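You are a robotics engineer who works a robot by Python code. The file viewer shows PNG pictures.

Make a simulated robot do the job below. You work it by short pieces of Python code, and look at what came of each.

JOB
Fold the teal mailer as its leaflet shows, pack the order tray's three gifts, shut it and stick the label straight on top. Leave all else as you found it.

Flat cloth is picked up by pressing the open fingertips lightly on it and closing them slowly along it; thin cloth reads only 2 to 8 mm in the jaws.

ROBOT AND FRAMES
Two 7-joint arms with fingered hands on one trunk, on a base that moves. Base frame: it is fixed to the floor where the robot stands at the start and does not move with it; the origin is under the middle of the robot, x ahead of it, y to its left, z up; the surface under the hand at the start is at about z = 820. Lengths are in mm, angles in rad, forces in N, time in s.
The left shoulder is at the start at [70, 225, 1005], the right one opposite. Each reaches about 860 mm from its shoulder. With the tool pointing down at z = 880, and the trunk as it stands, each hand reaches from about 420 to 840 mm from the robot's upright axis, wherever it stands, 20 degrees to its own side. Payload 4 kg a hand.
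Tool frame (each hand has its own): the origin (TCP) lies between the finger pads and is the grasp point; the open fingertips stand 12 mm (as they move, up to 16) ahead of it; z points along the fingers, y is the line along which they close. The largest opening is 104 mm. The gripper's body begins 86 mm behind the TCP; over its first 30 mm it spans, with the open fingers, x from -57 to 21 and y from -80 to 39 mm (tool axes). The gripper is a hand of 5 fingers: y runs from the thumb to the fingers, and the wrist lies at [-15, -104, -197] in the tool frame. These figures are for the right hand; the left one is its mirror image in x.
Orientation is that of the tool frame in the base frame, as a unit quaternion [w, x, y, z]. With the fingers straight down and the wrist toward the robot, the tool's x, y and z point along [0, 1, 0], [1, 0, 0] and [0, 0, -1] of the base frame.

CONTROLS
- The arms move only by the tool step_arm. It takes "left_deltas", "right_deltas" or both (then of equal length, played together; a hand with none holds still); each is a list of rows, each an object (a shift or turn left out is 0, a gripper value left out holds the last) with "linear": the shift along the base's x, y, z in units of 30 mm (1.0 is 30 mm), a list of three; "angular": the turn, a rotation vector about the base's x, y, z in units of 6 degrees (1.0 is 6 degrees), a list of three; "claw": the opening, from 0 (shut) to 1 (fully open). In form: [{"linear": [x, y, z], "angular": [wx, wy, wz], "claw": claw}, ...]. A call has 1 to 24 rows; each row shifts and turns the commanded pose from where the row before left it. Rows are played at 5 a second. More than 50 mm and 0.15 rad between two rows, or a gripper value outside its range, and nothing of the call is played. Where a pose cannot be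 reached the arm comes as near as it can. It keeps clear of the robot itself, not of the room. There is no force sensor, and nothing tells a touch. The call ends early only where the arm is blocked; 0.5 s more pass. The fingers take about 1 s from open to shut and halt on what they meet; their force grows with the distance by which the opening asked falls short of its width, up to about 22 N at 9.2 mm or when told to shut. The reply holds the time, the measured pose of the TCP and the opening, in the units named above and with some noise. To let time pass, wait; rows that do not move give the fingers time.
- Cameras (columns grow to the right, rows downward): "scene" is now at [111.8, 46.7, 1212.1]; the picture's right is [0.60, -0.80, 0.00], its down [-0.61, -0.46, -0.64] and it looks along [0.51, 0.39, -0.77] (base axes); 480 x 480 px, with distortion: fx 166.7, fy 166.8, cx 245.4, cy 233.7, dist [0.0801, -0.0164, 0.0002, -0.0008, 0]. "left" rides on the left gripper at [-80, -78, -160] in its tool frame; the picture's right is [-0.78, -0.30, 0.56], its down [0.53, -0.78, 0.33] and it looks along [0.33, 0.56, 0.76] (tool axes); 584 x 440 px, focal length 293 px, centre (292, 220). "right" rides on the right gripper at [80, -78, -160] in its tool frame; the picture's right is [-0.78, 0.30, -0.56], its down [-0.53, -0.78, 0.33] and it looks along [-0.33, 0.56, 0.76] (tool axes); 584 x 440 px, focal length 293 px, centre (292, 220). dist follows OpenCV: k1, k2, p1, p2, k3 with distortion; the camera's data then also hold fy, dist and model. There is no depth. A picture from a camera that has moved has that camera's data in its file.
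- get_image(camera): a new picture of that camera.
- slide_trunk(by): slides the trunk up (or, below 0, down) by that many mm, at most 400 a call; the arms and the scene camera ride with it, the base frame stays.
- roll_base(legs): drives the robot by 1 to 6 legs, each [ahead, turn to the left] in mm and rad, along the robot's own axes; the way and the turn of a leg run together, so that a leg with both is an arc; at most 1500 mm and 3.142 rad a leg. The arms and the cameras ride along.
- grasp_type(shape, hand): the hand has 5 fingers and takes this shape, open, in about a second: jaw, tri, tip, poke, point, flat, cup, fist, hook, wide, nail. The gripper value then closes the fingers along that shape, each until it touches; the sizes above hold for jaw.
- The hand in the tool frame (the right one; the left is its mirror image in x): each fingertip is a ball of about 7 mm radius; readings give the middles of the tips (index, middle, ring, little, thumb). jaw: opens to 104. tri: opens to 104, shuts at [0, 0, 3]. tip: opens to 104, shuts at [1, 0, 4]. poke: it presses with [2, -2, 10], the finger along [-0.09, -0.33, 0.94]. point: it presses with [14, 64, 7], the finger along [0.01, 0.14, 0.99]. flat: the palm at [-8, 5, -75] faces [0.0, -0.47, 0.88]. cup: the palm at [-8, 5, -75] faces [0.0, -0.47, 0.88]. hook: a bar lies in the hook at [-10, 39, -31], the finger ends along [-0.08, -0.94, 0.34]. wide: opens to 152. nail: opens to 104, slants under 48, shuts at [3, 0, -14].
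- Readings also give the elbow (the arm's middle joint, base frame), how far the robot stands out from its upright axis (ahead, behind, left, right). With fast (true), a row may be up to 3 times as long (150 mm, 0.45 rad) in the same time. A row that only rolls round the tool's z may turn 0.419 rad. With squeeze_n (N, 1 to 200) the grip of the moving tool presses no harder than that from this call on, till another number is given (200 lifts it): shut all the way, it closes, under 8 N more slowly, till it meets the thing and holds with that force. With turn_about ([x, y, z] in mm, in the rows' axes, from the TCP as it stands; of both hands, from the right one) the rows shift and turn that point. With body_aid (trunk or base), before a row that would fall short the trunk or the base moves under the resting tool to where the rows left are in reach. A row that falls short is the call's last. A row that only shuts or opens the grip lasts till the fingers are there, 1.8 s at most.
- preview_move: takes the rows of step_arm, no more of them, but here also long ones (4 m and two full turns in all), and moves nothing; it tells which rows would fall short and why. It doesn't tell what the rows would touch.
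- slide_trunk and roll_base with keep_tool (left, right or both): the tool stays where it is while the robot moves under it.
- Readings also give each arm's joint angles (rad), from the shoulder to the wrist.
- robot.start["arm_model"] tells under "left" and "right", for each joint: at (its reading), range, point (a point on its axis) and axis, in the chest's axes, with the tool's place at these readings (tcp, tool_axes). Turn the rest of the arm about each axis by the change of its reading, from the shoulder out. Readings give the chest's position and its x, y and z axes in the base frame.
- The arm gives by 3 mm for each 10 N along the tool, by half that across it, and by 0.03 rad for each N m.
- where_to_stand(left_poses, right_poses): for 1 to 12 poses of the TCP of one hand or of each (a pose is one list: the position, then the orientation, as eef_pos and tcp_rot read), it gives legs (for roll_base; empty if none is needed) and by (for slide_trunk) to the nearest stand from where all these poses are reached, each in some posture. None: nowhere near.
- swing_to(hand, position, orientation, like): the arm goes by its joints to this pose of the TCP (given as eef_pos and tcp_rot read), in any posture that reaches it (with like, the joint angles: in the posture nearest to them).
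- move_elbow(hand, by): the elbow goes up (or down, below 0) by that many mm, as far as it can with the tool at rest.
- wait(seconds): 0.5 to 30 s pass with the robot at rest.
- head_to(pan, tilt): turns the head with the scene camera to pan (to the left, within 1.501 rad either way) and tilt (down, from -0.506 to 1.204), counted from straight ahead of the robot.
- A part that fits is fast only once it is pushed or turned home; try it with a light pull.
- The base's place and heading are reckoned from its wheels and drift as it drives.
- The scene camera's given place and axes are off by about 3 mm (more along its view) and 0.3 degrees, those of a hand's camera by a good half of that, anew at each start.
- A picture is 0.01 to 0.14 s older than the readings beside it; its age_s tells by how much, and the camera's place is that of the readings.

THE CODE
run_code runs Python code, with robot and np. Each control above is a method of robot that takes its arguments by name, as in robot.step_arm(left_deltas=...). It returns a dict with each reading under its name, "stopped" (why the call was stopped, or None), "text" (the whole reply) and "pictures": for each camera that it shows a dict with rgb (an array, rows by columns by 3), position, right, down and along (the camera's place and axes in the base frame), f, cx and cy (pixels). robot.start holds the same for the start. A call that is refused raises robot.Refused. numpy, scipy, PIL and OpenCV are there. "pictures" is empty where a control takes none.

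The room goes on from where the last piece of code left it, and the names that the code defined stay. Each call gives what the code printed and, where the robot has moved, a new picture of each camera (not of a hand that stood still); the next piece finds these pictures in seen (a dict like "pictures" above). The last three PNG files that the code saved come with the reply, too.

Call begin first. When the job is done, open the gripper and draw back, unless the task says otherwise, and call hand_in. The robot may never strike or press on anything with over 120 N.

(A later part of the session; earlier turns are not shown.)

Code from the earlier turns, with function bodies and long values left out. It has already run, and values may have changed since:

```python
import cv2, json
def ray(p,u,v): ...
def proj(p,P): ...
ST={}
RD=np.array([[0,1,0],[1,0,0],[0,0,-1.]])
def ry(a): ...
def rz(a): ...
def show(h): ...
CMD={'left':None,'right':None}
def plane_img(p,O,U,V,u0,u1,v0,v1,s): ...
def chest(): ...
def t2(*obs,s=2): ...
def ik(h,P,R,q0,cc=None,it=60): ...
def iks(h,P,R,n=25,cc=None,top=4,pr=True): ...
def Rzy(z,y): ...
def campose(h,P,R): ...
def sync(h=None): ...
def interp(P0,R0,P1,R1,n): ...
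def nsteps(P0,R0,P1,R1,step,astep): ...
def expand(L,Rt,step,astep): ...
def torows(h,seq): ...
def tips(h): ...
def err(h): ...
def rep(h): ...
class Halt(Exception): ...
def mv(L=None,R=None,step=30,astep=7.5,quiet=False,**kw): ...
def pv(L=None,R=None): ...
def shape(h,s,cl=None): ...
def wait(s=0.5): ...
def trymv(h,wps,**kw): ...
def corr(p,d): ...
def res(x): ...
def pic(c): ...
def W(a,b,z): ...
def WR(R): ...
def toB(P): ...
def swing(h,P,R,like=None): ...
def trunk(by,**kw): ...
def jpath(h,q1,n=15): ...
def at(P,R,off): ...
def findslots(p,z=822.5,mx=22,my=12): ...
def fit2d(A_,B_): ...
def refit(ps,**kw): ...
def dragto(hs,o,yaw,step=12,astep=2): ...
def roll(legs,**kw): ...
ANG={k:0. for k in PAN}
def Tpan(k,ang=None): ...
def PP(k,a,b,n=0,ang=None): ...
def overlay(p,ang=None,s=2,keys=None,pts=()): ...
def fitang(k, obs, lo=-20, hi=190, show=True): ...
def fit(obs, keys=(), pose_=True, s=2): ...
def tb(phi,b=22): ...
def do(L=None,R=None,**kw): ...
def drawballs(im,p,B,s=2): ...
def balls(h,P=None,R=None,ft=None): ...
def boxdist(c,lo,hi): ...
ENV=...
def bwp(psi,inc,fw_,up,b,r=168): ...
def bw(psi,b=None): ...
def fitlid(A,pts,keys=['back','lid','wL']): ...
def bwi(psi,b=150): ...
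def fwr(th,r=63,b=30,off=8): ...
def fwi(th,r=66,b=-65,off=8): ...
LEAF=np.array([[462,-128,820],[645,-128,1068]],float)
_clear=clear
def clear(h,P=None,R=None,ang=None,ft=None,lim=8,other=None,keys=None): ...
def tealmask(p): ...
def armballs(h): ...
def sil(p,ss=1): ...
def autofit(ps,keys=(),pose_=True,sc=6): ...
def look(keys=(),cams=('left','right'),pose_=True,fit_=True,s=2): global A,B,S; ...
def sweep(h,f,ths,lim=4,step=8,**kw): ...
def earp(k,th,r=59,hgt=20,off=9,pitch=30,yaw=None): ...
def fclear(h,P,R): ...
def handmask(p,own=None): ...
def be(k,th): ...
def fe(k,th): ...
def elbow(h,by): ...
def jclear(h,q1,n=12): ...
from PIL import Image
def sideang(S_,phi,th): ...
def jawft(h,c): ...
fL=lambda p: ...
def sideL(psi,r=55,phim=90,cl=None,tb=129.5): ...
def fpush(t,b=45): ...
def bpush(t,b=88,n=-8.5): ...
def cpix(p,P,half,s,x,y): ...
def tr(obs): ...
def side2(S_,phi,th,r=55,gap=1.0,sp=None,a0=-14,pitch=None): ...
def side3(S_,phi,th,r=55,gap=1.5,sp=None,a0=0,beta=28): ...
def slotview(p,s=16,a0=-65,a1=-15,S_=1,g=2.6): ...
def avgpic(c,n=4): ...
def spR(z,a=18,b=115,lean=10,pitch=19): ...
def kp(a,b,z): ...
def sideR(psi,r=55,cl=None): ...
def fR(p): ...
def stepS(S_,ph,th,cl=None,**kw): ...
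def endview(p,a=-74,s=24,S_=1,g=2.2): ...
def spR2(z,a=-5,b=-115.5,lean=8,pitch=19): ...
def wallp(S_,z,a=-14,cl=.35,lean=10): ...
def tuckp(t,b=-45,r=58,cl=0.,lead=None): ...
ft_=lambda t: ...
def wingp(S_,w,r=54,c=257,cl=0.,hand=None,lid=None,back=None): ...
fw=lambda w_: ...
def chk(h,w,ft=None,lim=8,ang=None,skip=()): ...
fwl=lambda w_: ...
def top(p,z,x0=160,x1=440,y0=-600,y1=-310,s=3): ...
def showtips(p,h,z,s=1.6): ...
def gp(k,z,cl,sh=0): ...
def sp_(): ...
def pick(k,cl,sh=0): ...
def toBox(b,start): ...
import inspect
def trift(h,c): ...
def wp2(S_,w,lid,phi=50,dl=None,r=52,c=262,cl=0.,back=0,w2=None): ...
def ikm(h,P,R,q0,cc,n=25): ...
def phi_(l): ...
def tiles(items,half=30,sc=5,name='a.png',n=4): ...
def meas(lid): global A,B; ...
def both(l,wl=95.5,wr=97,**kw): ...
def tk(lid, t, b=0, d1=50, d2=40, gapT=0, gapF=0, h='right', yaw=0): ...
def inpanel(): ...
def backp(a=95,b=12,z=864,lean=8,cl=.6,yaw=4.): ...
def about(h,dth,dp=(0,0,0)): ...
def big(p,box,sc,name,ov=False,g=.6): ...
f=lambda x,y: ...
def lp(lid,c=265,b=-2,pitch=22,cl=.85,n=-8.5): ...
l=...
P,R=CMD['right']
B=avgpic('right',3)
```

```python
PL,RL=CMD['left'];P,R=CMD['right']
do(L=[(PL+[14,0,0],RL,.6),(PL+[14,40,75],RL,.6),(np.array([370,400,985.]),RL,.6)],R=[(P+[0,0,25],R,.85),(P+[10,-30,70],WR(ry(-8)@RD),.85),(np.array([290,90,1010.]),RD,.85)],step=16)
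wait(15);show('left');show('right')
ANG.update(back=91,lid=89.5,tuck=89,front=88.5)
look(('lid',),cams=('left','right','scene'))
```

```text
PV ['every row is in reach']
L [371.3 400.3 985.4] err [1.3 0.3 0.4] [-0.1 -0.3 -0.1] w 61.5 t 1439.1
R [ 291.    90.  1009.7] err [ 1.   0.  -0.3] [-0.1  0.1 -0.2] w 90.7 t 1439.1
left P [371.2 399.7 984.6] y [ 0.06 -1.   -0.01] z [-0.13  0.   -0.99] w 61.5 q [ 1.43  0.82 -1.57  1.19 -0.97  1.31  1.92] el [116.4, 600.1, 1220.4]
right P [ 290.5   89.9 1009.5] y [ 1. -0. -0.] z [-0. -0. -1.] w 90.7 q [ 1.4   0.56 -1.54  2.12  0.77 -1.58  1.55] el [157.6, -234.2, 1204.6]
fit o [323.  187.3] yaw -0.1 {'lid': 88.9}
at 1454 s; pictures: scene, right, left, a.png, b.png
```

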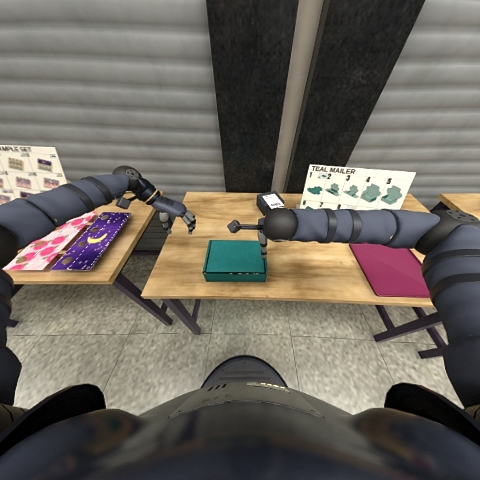

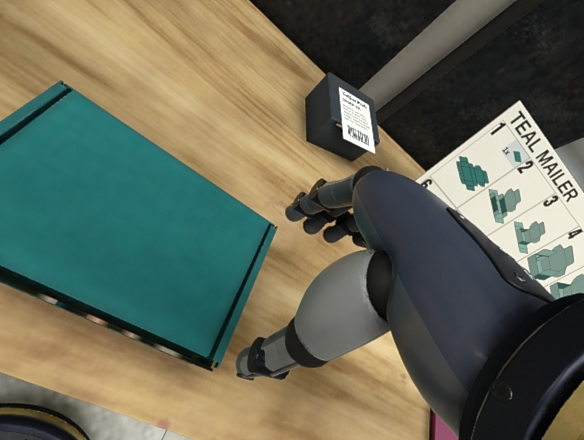

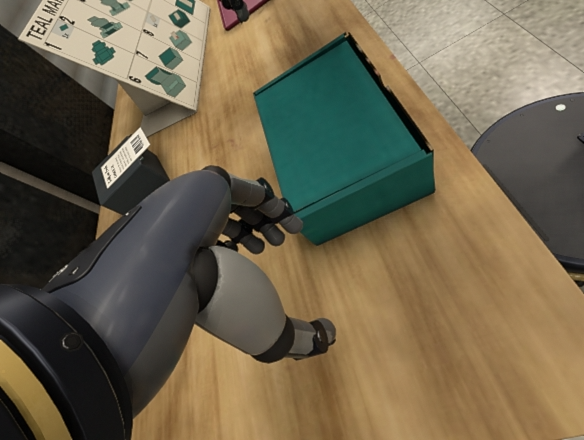

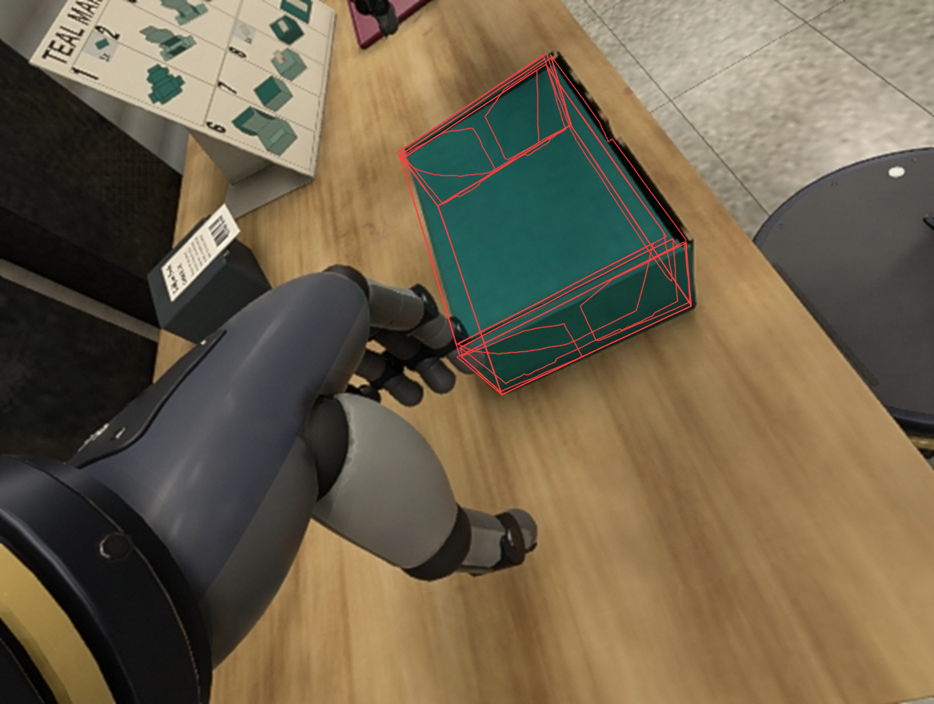

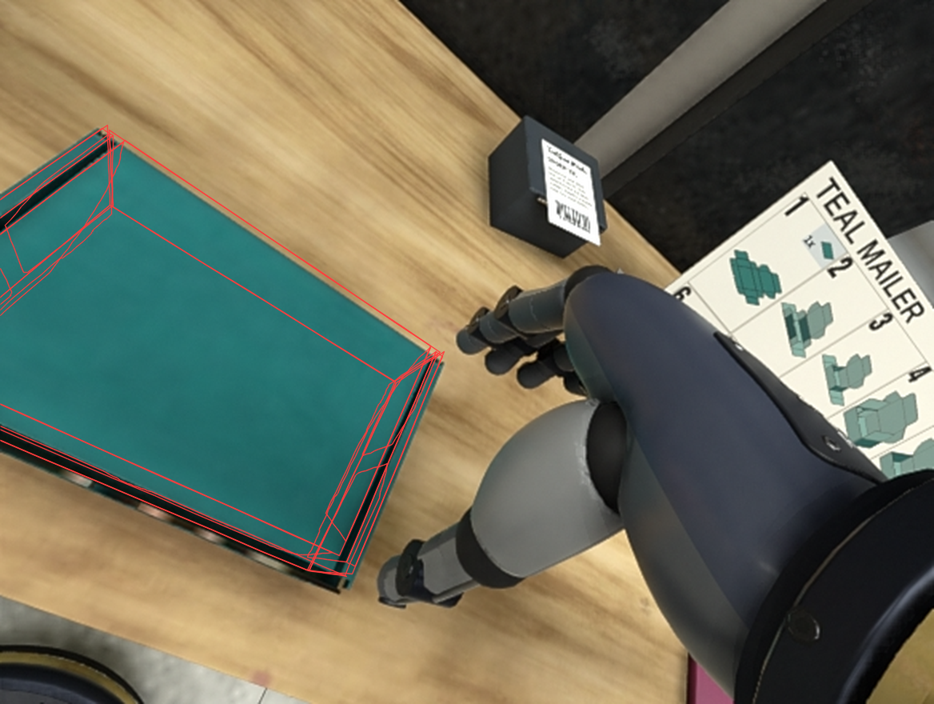

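```python
LV=[]
for Pn,Rn in ((np.array([470,-30,1000.]),RD),(np.array([540,-15,975.]),RD),(np.array([520,130,975.]),rz(-25)@RD)):
    print(clear('right',Pn,Rn,lim=25,other=balls('left')))
    do(R=[(Pn,Rn,.85)],step=25,quiet=True);wait(.7);LV.append(avgpic('right',3))
for i,p in enumerate(LV): top(p,895,570,800,-110,120,4).save('abc'[i]+'.png')
```

```text
[]
PV ['every row is in reach']
[]
PV ['every row is in reach']
[]
PV ['every row is in reach']
at 1462 s; pictures: scene, right, a.png, b.png, c.png
```

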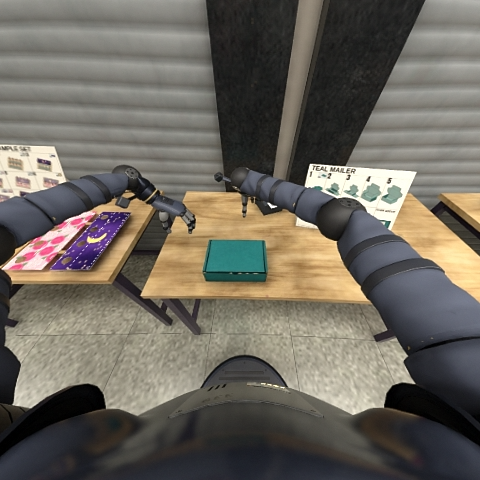

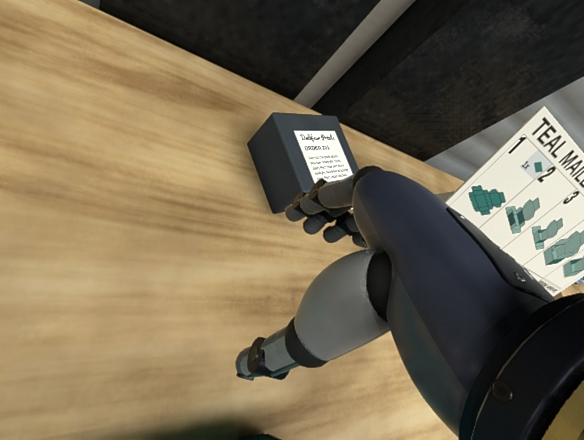

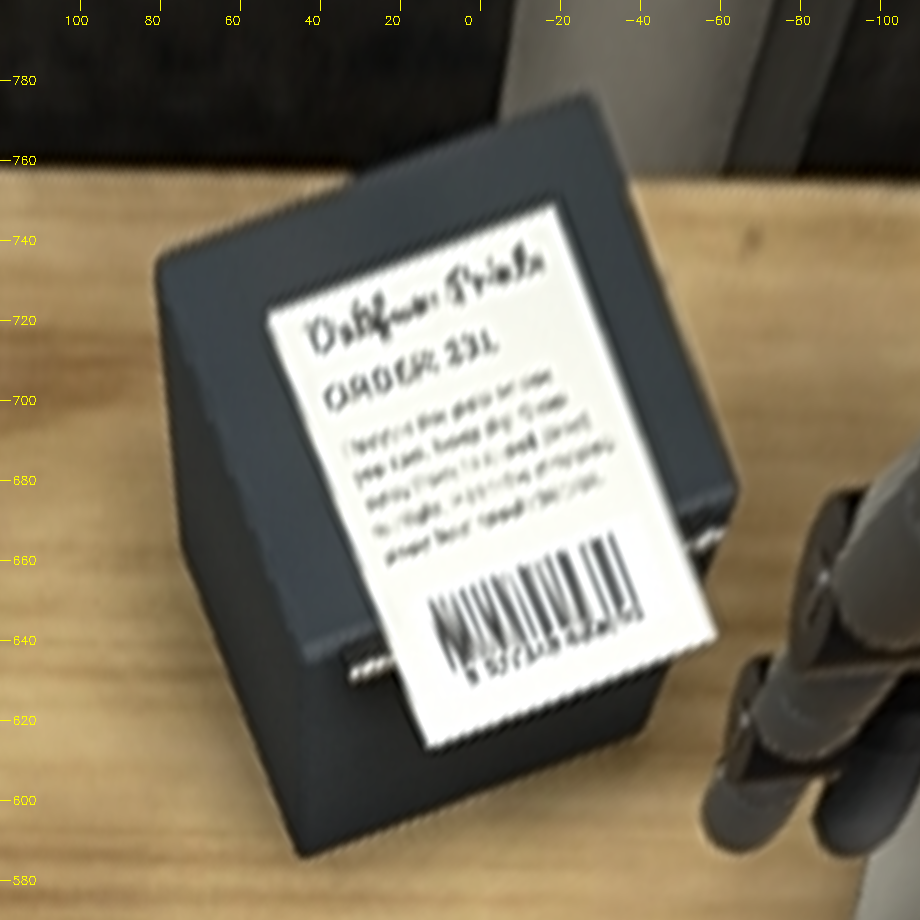

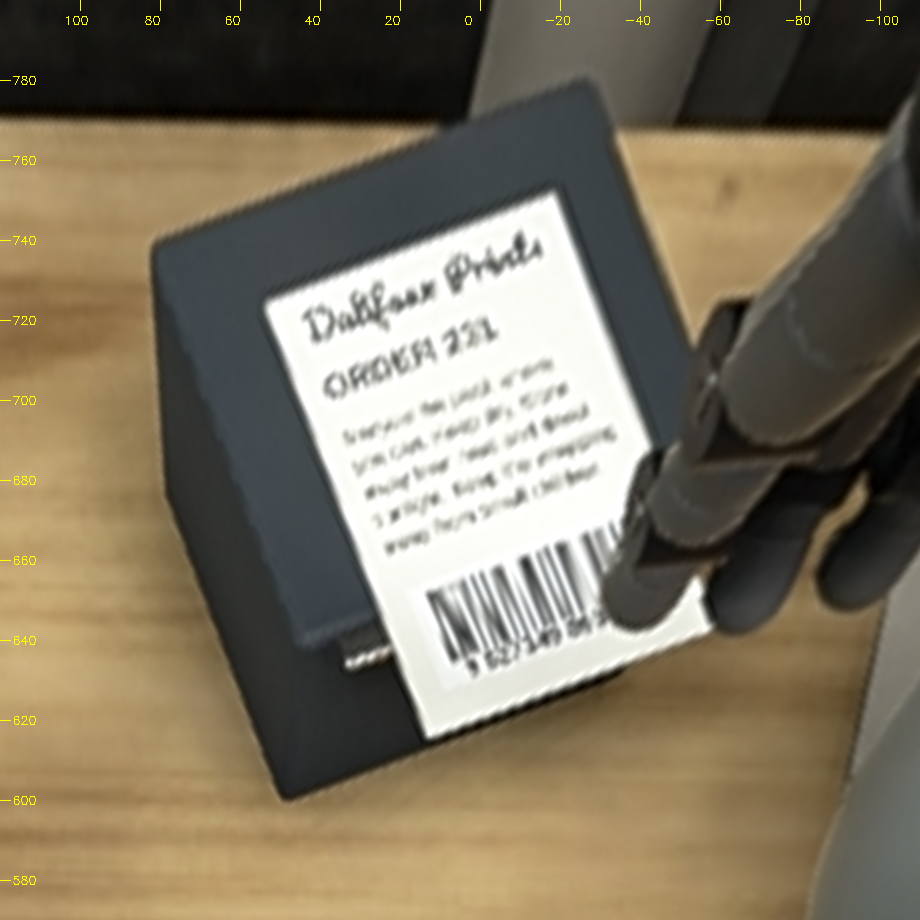

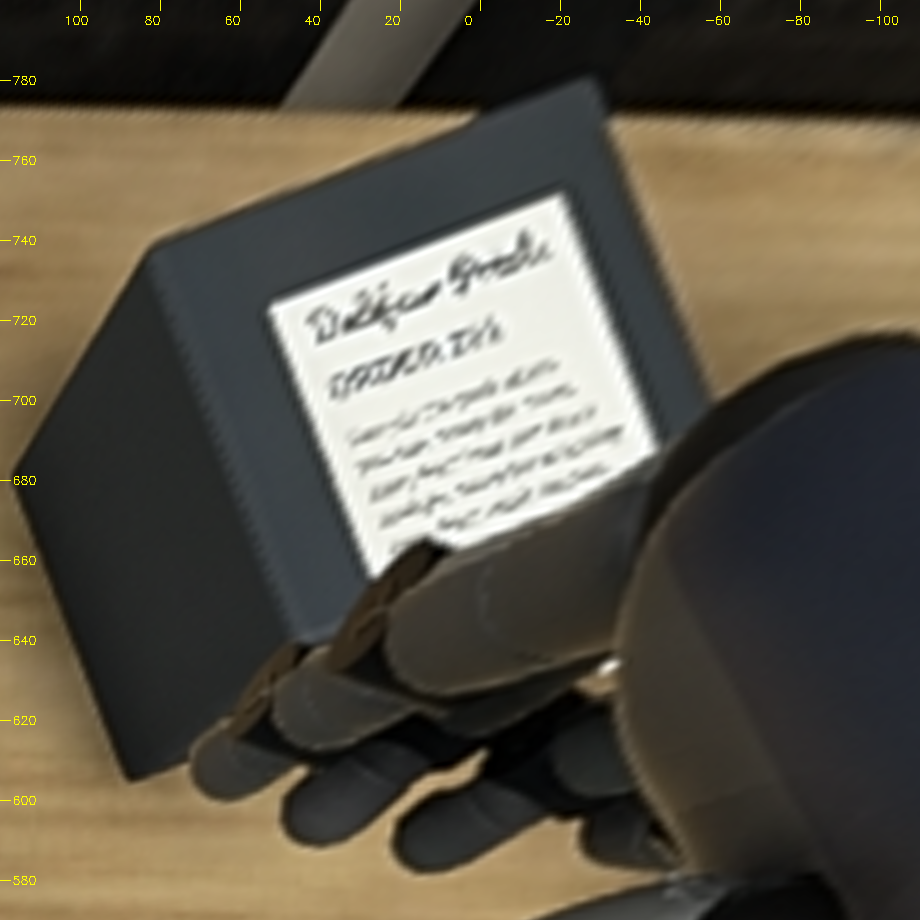

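```python
LB0=np.array([628.5,-23.,895.]);LAZ=20.3
def Rlab(az,p): return rz(az)@ry(-(90-p))@RD
def lg(d=10,p=27,cl=.3,dz=0,back=0,sh=0):
    R=Rlab(LAZ,p);u=rz(LAZ)@np.array([1.,0,0]);return at(LB0+u*d+[0,0,dz]+R[:,0]*sh-u*back,R,[0,0,3.5]),R,cl
print(Rlab(0,27).round(2),ENV)
c0,C0=chest()
for dz in (-100,-160,-220):
    cc=(c0+[0,0,dz],C0);print(dz)
    for P,R in (lg()[:2],(W(-48,-19,940),Rlab(0,22)),(W(-90,-19,935),Rlab(0,22))):
        iks('right',P,R,n=24,cc=cc,top=2);print()
```

```text
[[ 0.    0.45  0.89]
 [ 1.    0.    0.  ]
 [ 0.    0.89 -0.45]] {'table': ([180, -800, 780], [850, 537, 820]), 'next': ([235, 668, 700], [900, 2000, 822]), 'curtain': ([245, 700, 800], [620, 1200, 850]), 'printer': ([600, -65, 800], [780, 90, 897])}
-100
  m 0.67 [ 0.89  0.31 -0.78  0.71  0.37  0.38  0.39] el [ 132. -161.  963.]
  m 0.67 [ 1.01  0.38 -1.18  0.71  0.97  0.47  0.13] el [ 144. -180.  991.]

  m 0.48 [ 0.36  0.27 -1.3   2.03  1.79  1.34 -1.8 ] el [  -6. -144.  852.]
  m 0.48 [ 0.44  0.29 -1.38  2.03 -1.3  -1.43  1.37] el [  17. -151.  863.]

  m 0.43 [ 0.38  0.3  -1.45  2.09 -1.39 -1.49  1.34] el [  -3. -152.  855.]
  m 0.43 [ 0.3   0.28 -1.37  2.09  1.7   1.41 -1.82] el [ -27. -148.  845.]

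-160
  m 0.87 [ 1.04  0.47 -1.12  0.92  1.15  0.32 -0.06] el [ 140. -207.  946.]
  m 0.87 [ 1.03  0.47 -1.1   0.92  1.13  0.31 -0.06] el [ 139. -207.  944.]

  m 0.35 [ 0.26  0.16 -1.12  2.16  1.83  1.19 -2.04] el [ -33. -110.  777.]
  m 0.35 [ 0.41  0.23 -1.24  2.16 -1.24 -1.36  1.15] el [  11. -130.  796.]

  m 0.29 [ 0.45  0.25 -1.41  2.22  1.84  1.52 -1.99] el [  19. -137.  801.]
  m 0.29 [ 0.32  0.22 -1.31  2.22 -1.35 -1.39  1.12] el [ -16. -129.  785.]

-220
  m 0.91 [ 1.06  0.51 -1.    1.05  1.38  0.16 -0.34] el [ 139. -219.  897.]
  m 0.9 [ 1.05  0.5  -0.99  1.05  1.35  0.15 -0.33] el [ 139. -218.  895.]

  m 0.26 [ 0.62  0.2  -1.28  2.26 -1.07 -1.53  1.02] el [  70. -120.  769.]
  m 0.26 [ 0.41  0.11 -1.13  2.26  1.99  1.32 -2.23] el [ 14. -94. 733.]

  m 0.19 [ 0.62  0.18 -1.42  2.33  1.98  1.66 -2.15] el [  69. -115.  768.]
  m 0.19 [ 0.78  0.2  -1.52  2.33 -1.09 -1.8   1.06] el [ 105. -120.  799.]
at 1462 s; pictures: none, as the robot has not moved
```

```python
print(LEAF)
P,R,cl=lg()
print(clear('right',P,R,ft=trift('right',.3),lim=20));P,R,cl=lg(back=60);print(clear('right',P,R,ft=trift('right',.3),lim=20))
do(R=[(np.array([450,20,1010.]),RD,.85),(np.array([350,-380,960.]),ry(-20)@RD,.85)],step=30);wait(.7)
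B=avgpic('right',4)
def drawline(p,Ps,s=2):
    im=np.array(Image.fromarray(p['rgb']).resize((p['rgb'].shape[1]*s,p['rgb'].shape[0]*s),Image.LANCZOS))
    uv=(proj(p,np.array(Ps))+.5)*s-.5
    for i in range(len(uv)-1): cv2.line(im,tuple(int(x) for x in uv[i]),tuple(int(x) for x in uv[i+1]),(255,0,0),1)
    return Image.fromarray(im)
drawline(B,np.linspace(LEAF[0],LEAF[1],6)).save('a.png');drawline(LV[0],np.linspace(LEAF[0],LEAF[1],6)).save('b.png')
v=np.array([180,0,248.]);v/=np.linalg.norm(v)
Image.fromarray(plane_img(B,np.array([468,-130,820.]),np.array([0,-1.,0]),v,-10,470,-5,310,2.4)).save('c.png')
```

```text
[[ 462. -128.  820.]
 [ 645. -128. 1068.]]
[(-11, 'tIP', 'printer'), (-8, 'thumb', 'printer'), (10, 'tip0', 'printer'), (10, 'tip1', 'printer'), (12, 'tip2', 'printer'), (14, 'tmcp', 'printer'), (16, 'dip2', 'printer'), (16, 'palm', 'LEAFLET'), (20, 'cuff', 'LEAFLET'), (24, 'palm', 'LEAFLET'), (28, 'wrist', 'LEAFLET'), (34, 'mcp3', 'LEAFLET')]
[(11, 'tip1', 'printer'), (13, 'tip0', 'printer'), (17, 'pp3', 'LEAFLET'), (19, 'mcp3', 'LEAFLET'), (22, 'pip3', 'LEAFLET'), (23, 'palm', 'LEAFLET'), (24, 'tip3', 'LEAFLET'), (27, 'mp3', 'LEAFLET'), (30, 'dip3', 'LEAFLET'), (31, 'palm', 'LEAFLET'), (34, 'mcp2', 'LEAFLET'), (35, 'pp2', 'LEAFLET'), (38, 'tip2', 'LEAFLET')]
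PV ['every row is in reach']
R [ 351.1 -380.1  960.7] err [ 1.1 -0.1  0.7] [-0.2  0.3  0.1] w 90.8 t 1465.9
at 1467 s; pictures: scene, right, a.png, b.png, c.png
```

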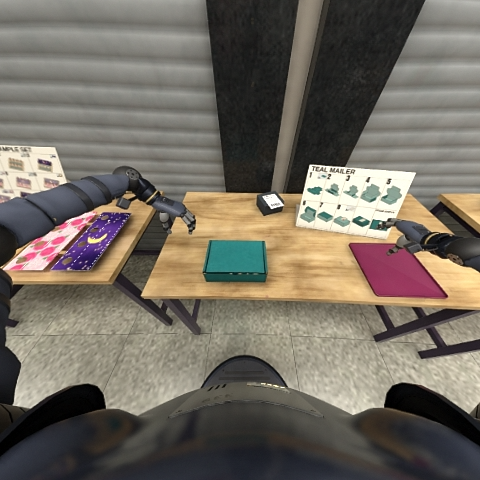

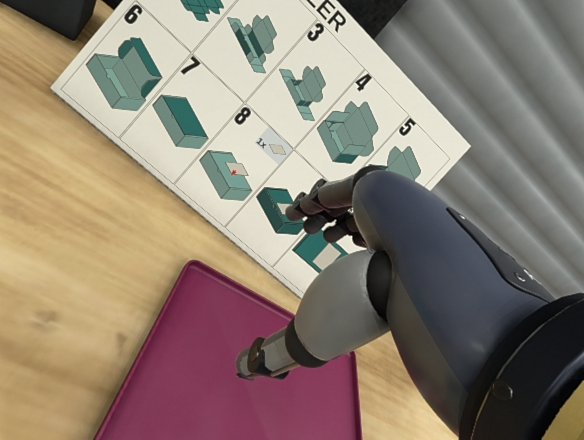

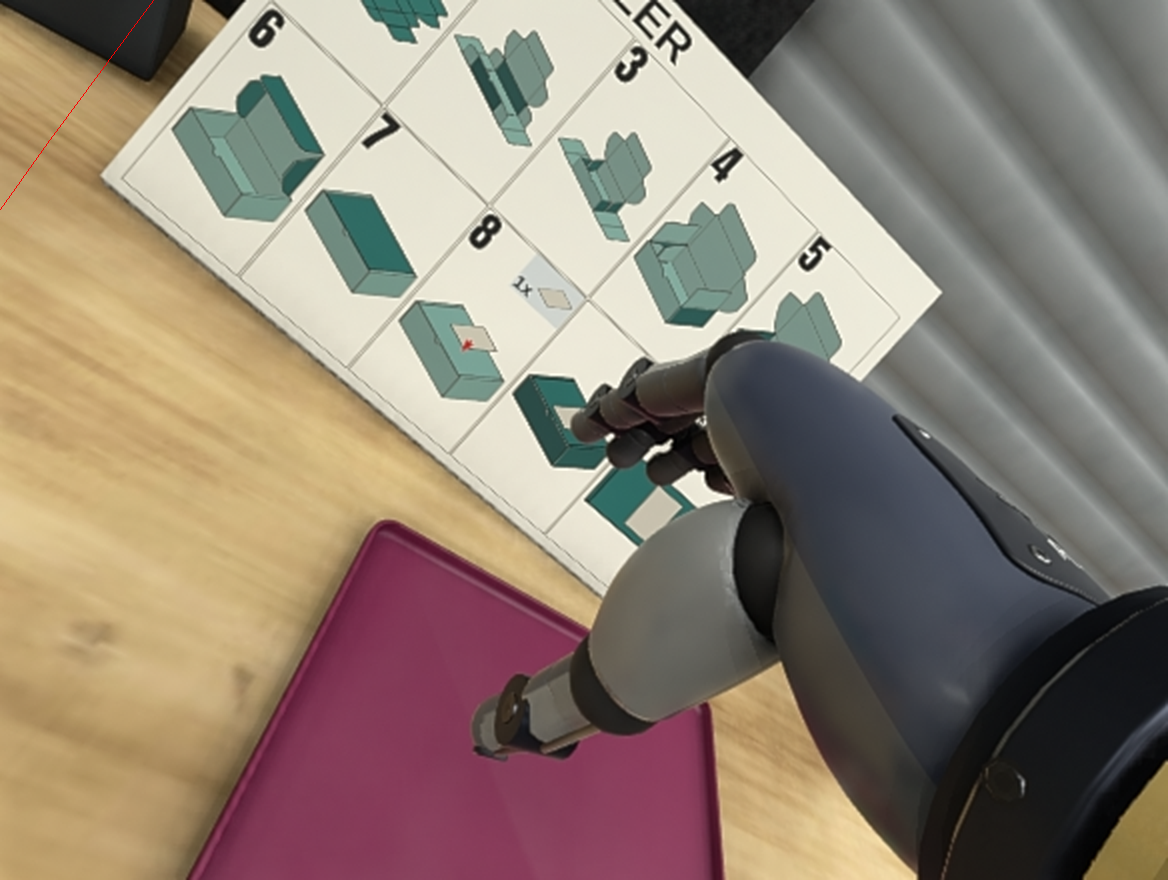

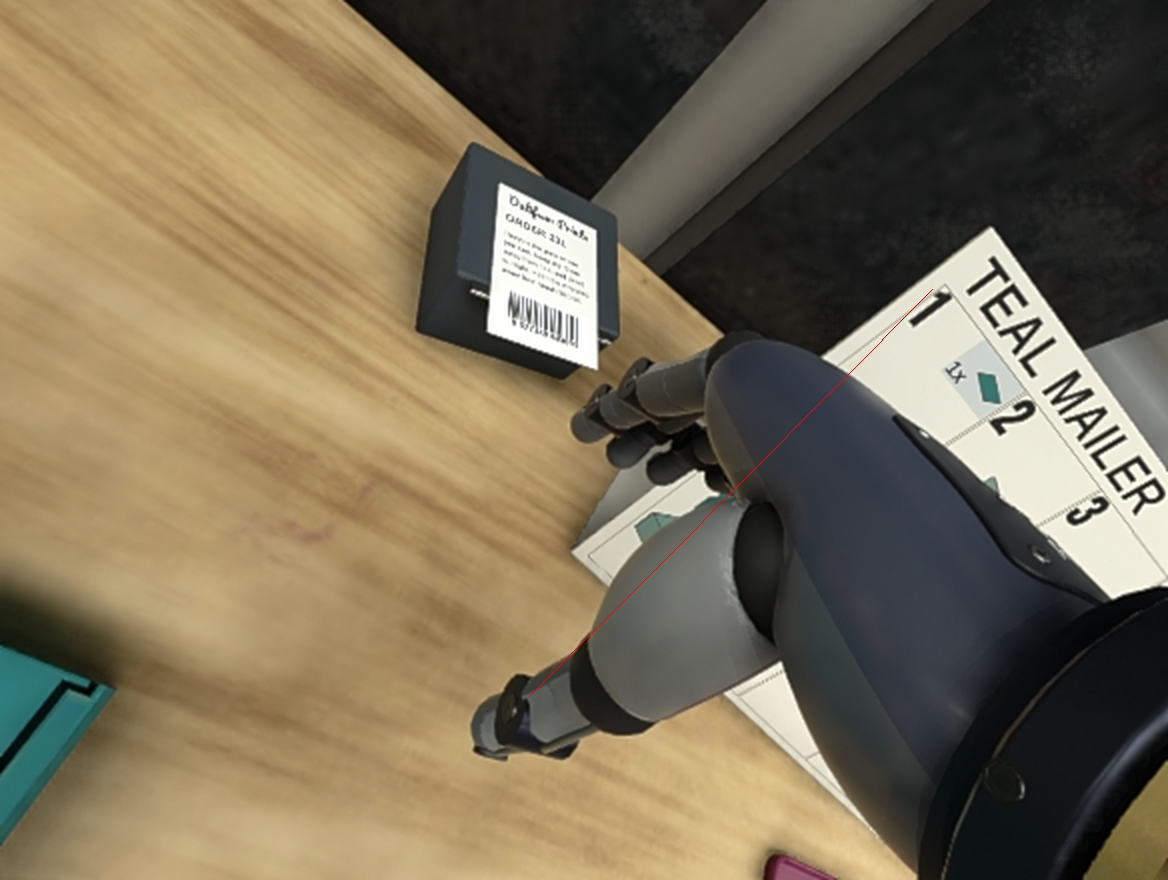

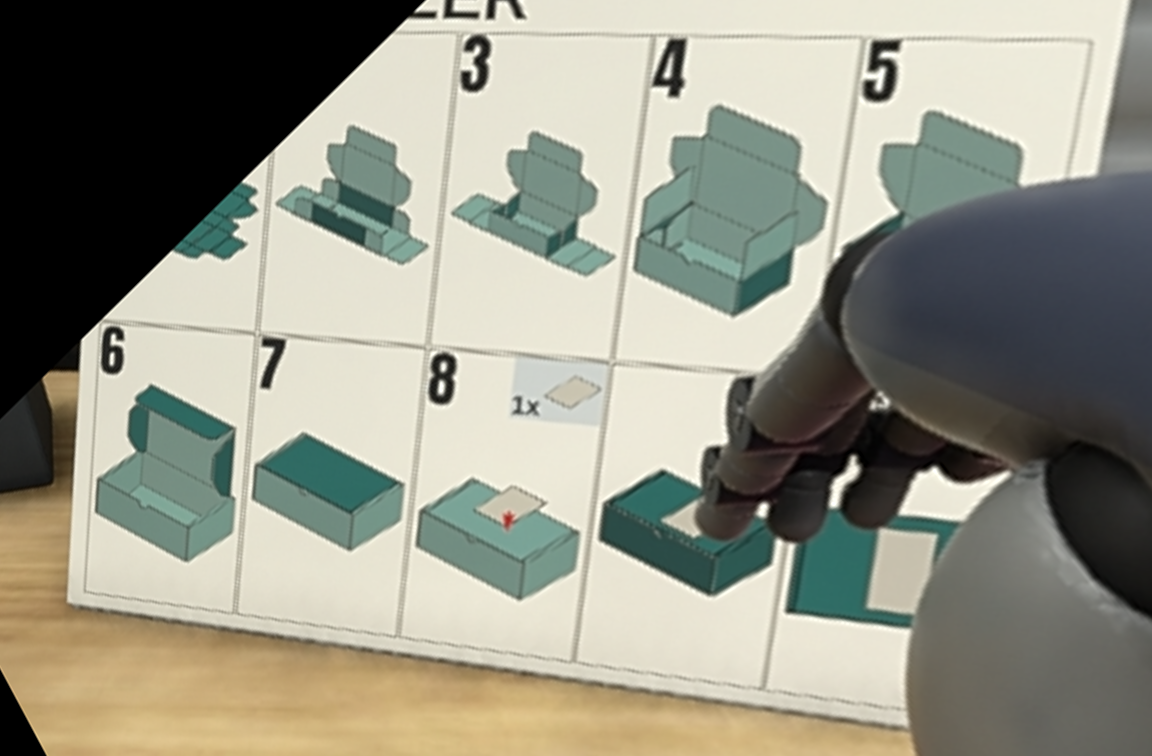

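```python
BLc,e=t2((B,102,177),(LV[0],571,550));print(BLc,e)
def onz(p,u,v,z,s=2):
    d=ray(p,(u+.5)/s-.5,(v+.5)/s-.5) if len(inspect.signature(ray).parameters)==3 else ray(p,((u+.5)/s-.5,(v+.5)/s-.5))
    d=d[1] if isinstance(d,tuple) else d
    return p['position']+d*(z-p['position'][2])/d[2]
print(onz(B,102,177,821),onz(B,600,593,821),onz(LV[0],571,550,821))
do(R=[(np.array([330,-520,950.]),ry(-15)@rz(-10)@RD,.85)],step=30);wait(.7);B2=avgpic('right',4)
S0=robot.start['pictures']['scene'];S=pic('scene')
Image.fromarray(np.hstack([np.array(top(S0,821,150,850,-750,150,.8)),np.array(top(S,821,150,850,-750,150,.8))])).save('a.png')
Image.fromarray(B2['rgb']).resize((1168,880),Image.LANCZOS).save('b.png')
```

```text
[ 557.1 -119.2  824.5] [0.1, 0.1]
[ 561.43876582 -116.79858573  821.        ] [ 478.19801132 -499.34961862  821.        ] [ 558.90988193 -121.06984664  821.        ]
PV ['every row is in reach']
R [ 331.  -520.5  949.5] err [ 1.  -0.5 -0.5] [0.1 0.3 0.3] w 90.8 t 1467.9
at 1469 s; pictures: scene, right, a.png, b.png
```

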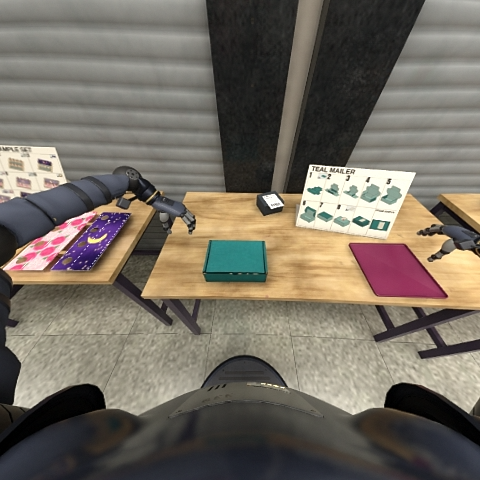

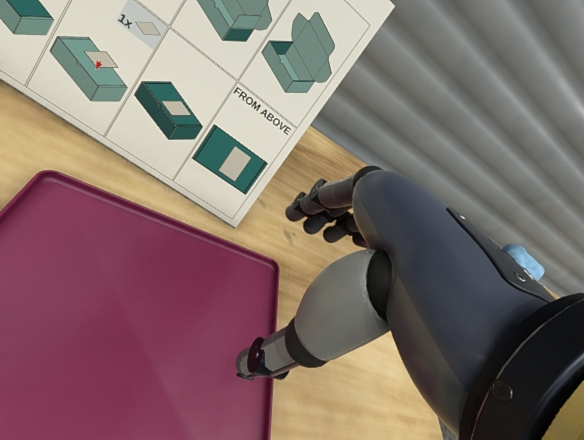

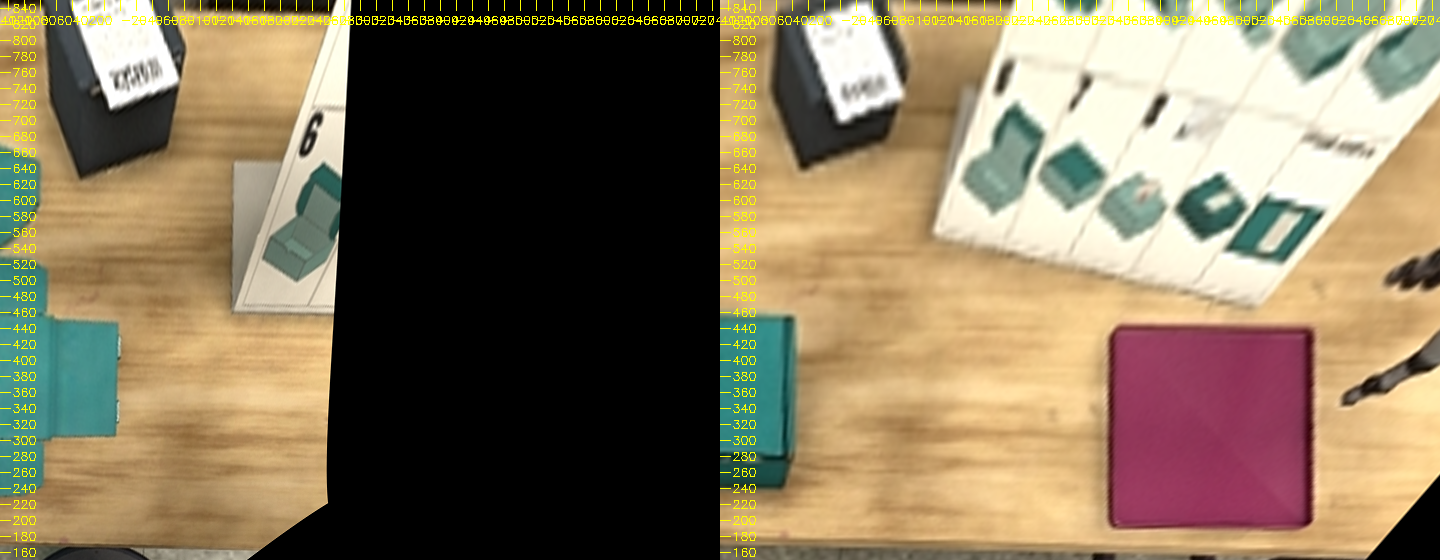

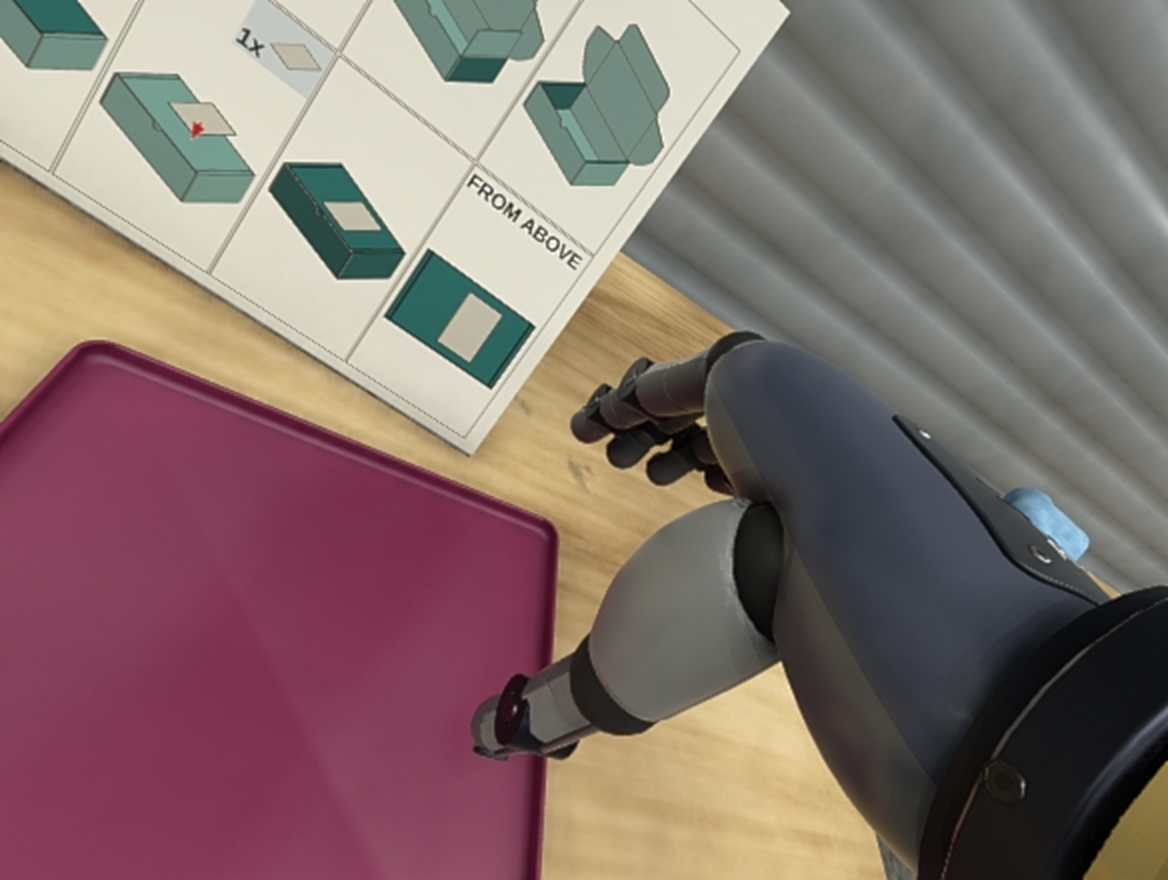

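```python
src=np.float32([[430,250],[535,322],[491,388],[385,316]]);dst=np.float32([[100,100],[100+241*3.5,100],[100+241*3.5,100+159*3.5],[100,100+159*3.5]])
H=cv2.getPerspectiveTransform(src,dst);im2=cv2.resize(B2['rgb'],None,fx=2,fy=2,interpolation=cv2.INTER_CUBIC)
o=cv2.warpPerspective(im2,H,(1050,760),flags=cv2.INTER_CUBIC);Image.fromarray(o).save('a.png')
g=o[...,0].astype(float);m=(g>120);m[:130]=0;m[630:]=0;m[:,:140]=0;m[:,900:]=0;ys,xs=np.nonzero(m);print((xs.mean()-100)/3.5-120.5,(ys.mean()-100)/3.5-79.5,np.ptp(np.percentile(xs,[1,99]))/3.5,np.ptp(np.percentile(ys,[1,99]))/3.5)
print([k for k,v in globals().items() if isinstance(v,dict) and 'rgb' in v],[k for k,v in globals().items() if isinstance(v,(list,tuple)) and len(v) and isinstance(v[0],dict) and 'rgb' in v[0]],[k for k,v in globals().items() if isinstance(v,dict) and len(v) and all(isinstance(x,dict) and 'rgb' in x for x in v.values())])
import os;print(os.listdir('.'))
```

```text
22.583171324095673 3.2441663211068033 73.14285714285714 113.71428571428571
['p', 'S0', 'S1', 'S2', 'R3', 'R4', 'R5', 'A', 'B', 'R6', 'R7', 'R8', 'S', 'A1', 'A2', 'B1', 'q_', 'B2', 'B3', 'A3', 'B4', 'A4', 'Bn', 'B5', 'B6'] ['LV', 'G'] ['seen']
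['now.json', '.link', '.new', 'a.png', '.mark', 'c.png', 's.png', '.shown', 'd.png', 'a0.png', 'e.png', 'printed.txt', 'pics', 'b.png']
at 1469 s; pictures: a.png
```

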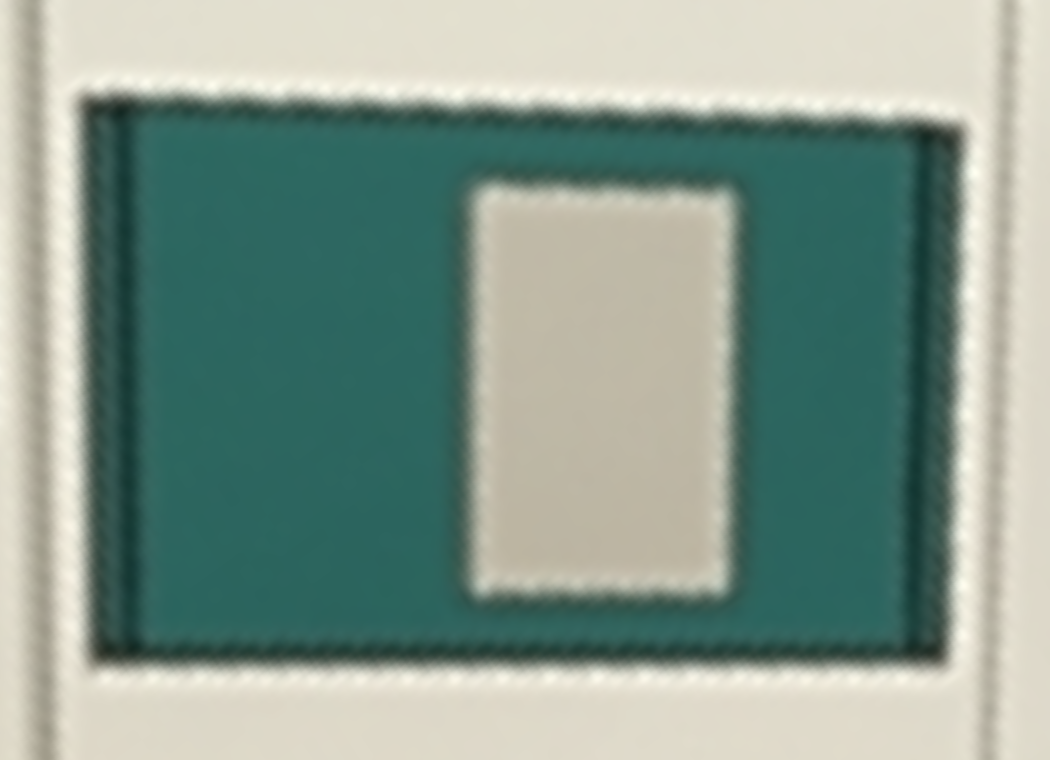

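```python
LF=dict(o=np.array([558.,-120,822]),yaw=-12.3)
def leafd(c):
    Q=rz(LF['yaw']);q=Q.T@(c-LF['o']);v=np.array([183,0,248.]);Lv=np.linalg.norm(v);v/=Lv
    y=np.clip(q[1],-418,0);t=np.clip(q@v,0,Lv);return np.linalg.norm(q-(v*t+[0,y,0]))
PRN=dict(o=np.array([641.,46,0]),yaw=20.3)
def prind(c):
    q=rz(PRN['yaw']).T@(c-PRN['o']);return min(boxdist(q,[0,-118,800],[104,0,895]),boxdist(q,[-6,-108,884],[0,-10,892]))
ENV.pop('printer',None)
def clear(h,P=None,R=None,ang=None,ft=None,lim=8,other=None,keys=None):
    out=_clear(h,P,R,ang,ft,lim,other,keys)
    for c,r,n in balls(h,P,R,ft):
        d=leafd(c)-r
        if d<lim+20: out.append((round(float(d)),n,'LEAFLET'))
        d=prind(c)-r
        if d<lim: out.append((round(float(d)),n,'printer'))
    out.sort();return out
do(R=[(np.array([330,-330,1040.]),ry(-15)@RD,.85),(np.array([400,-120,1090.]),ry(-30)@RD,.85)],L=[(CMD['left'][0]+[0,0,50],None),(CMD['left'][0]+[0,0,100],None)],step=30)
trunk(-100);shape('right','tri',.3);show('right');show('left')
w=[(np.array([470,-75,960.]),Rlab(LAZ,40),.3),lg(back=70),lg(back=30),lg()]
for x in w: print(clear('right',x[0],x[1],ft=trift('right',.3),lim=15))
pv(R=w+[lg(dz=70),(W(-48,-21,980),Rlab(0,22)),(W(-48,-21,940),Rlab(0,22))])
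```

```text
PV ['every row is in reach']
L [ 371.1  400.8 1084. ] err [ 1.1  0.8 -1. ] [-0.1 -0.3 -0.1] w 61.5 t 1472.4
R [ 401.3 -120.  1091.6] err [1.3 0.  1.6] [-0.1  0.3 -0.1] w 90.8 t 1472.4
right P [ 401.3 -120.2  990.4] y [ 0.87 -0.    0.5 ] z [ 0.5  -0.   -0.87] w 29.4 q [ 1.24  1.18 -1.35  2.13  0.33 -0.99  1.3 ] el [11.5, -371.5, 1116.6]
left P [370.9 399.6 983. ] y [ 0.06 -1.   -0.01] z [-0.13  0.   -0.99] w 61.5 q [ 1.62  0.83 -1.58  1.23 -0.92  1.43  2.03] el [112.1, 603.9, 1168.2]
[]
[]
[]
[]
PV ['every row is in reach']
at 1478 s; pictures: scene, right
```

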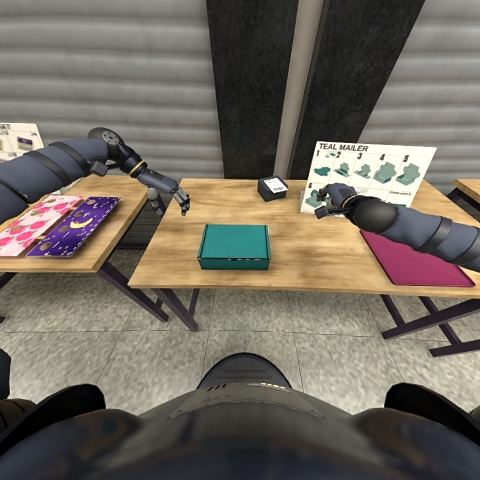

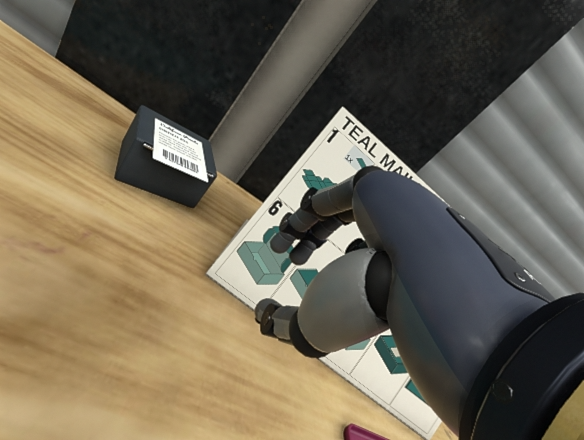

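```python
V0=avgpic('right',3)
mv(R=[w[0]],step=22);wait(.5);V1=avgpic('right',3)
mv(R=[lg(back=70),lg(back=45)],step=15);wait(.7);V2=avgpic('right',3);show('right')
u=rz(LAZ)@np.array([1.,0,0]);v=rz(LAZ)@np.array([0,1.,0])
LC=[LB0+v*39,LB0-v*39,LB0-v*39+u*116.7,LB0+v*39+u*116.7]
tiles([(p,P) for p in (V0,V1,V2) for P in LC],half=20,sc=7)
```

```text
R [470.6 -73.4 959.6] err [ 0.6  1.6 -0.4] [-0.2 -0.3 -0. ] w 30.8 t 1479.2
R [592.1 -36.6 897.6] err [-0.6 -0.4  1. ] [-0.   0.1 -0. ] w 30.8 t 1482.5
right P [592.2 -36.6 897.6] y [0.43 0.16 0.89] z [ 0.84  0.31 -0.45] w 30.8 q [ 0.61  0.13 -0.06  1.01 -1.08  0.4   1.26] el [77.7, -118.5, 897.8]
at 1483 s; pictures: scene, right, a.png
```

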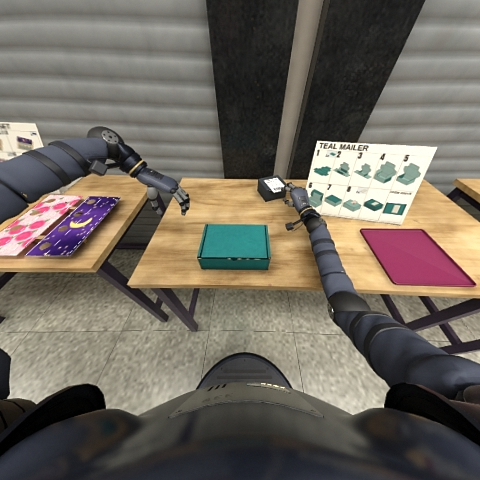

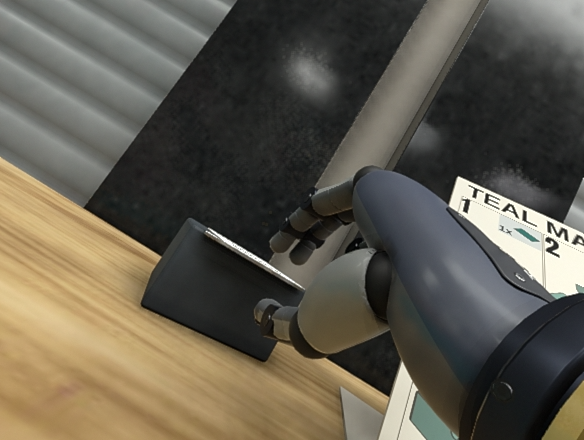

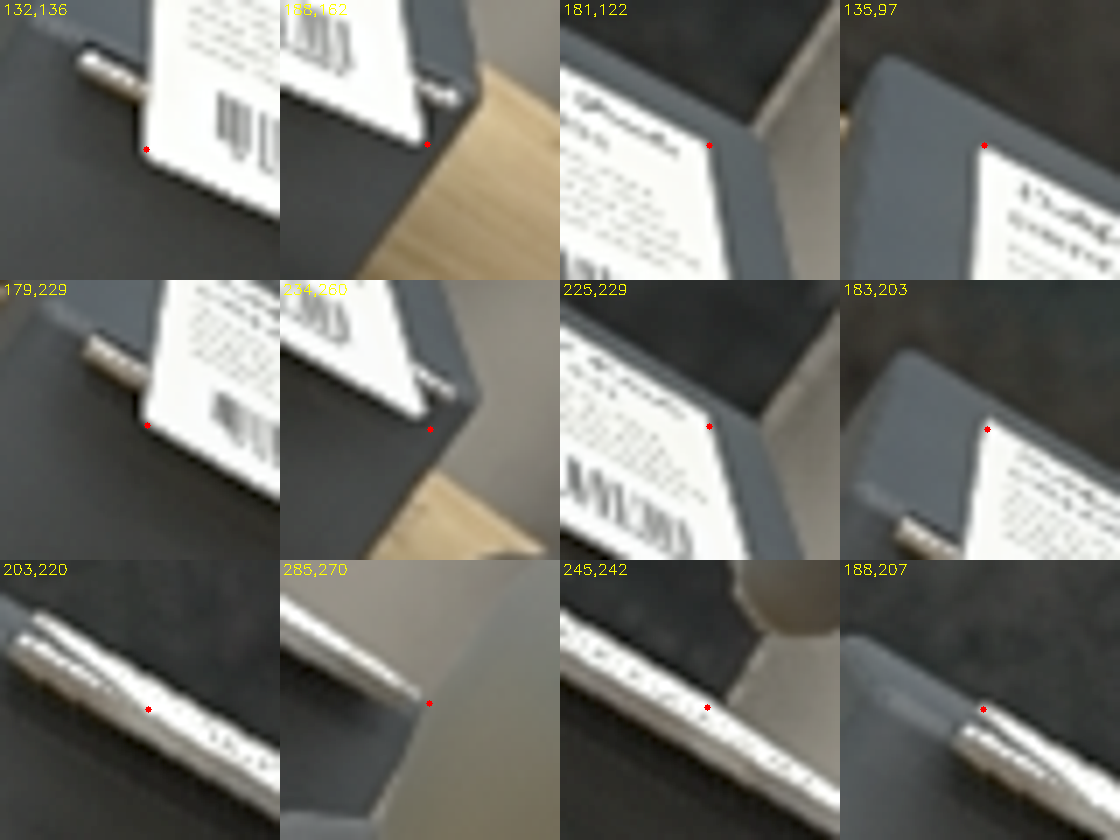

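```python
LB0[2]=895.3
mv(R=[lg(d=12.5,back=15),lg(d=12.5)],step=8);wait(.5);print(clear('right',lim=10))
V3=avgpic('right',2)
for c in (.17,.07,0): mv(R=[lg(d=12.5,cl=c)],quiet=True,squeeze_n=10)
wait(.7);rep('right');print(ST['right_fingertips'])
V4=avgpic('right',2)
big(V3,(170,170,370,360),4,'a.png');big(V4,(170,170,370,360),4,'b.png')
```

```text
R [636.9 -17.7 896.9] err [-0.4  2.   0. ] [-0.   0.1 -0. ] w 30.8 t 1485.0
[]
R [638.4 -19.1 898. ] err [1.1 0.6 1.1] [ 0.  -0.2 -0.1] w 3.4 t 1489.1
[[9.0, 4.2, 3.0], [-7.5, 5.9, 2.7], [-25.1, -6.7, -60.9], [-35.8, -7.4, -66.7], [0.7, -8.9, 2.0]]
at 1489 s; pictures: scene, right, a.png, b.png
```

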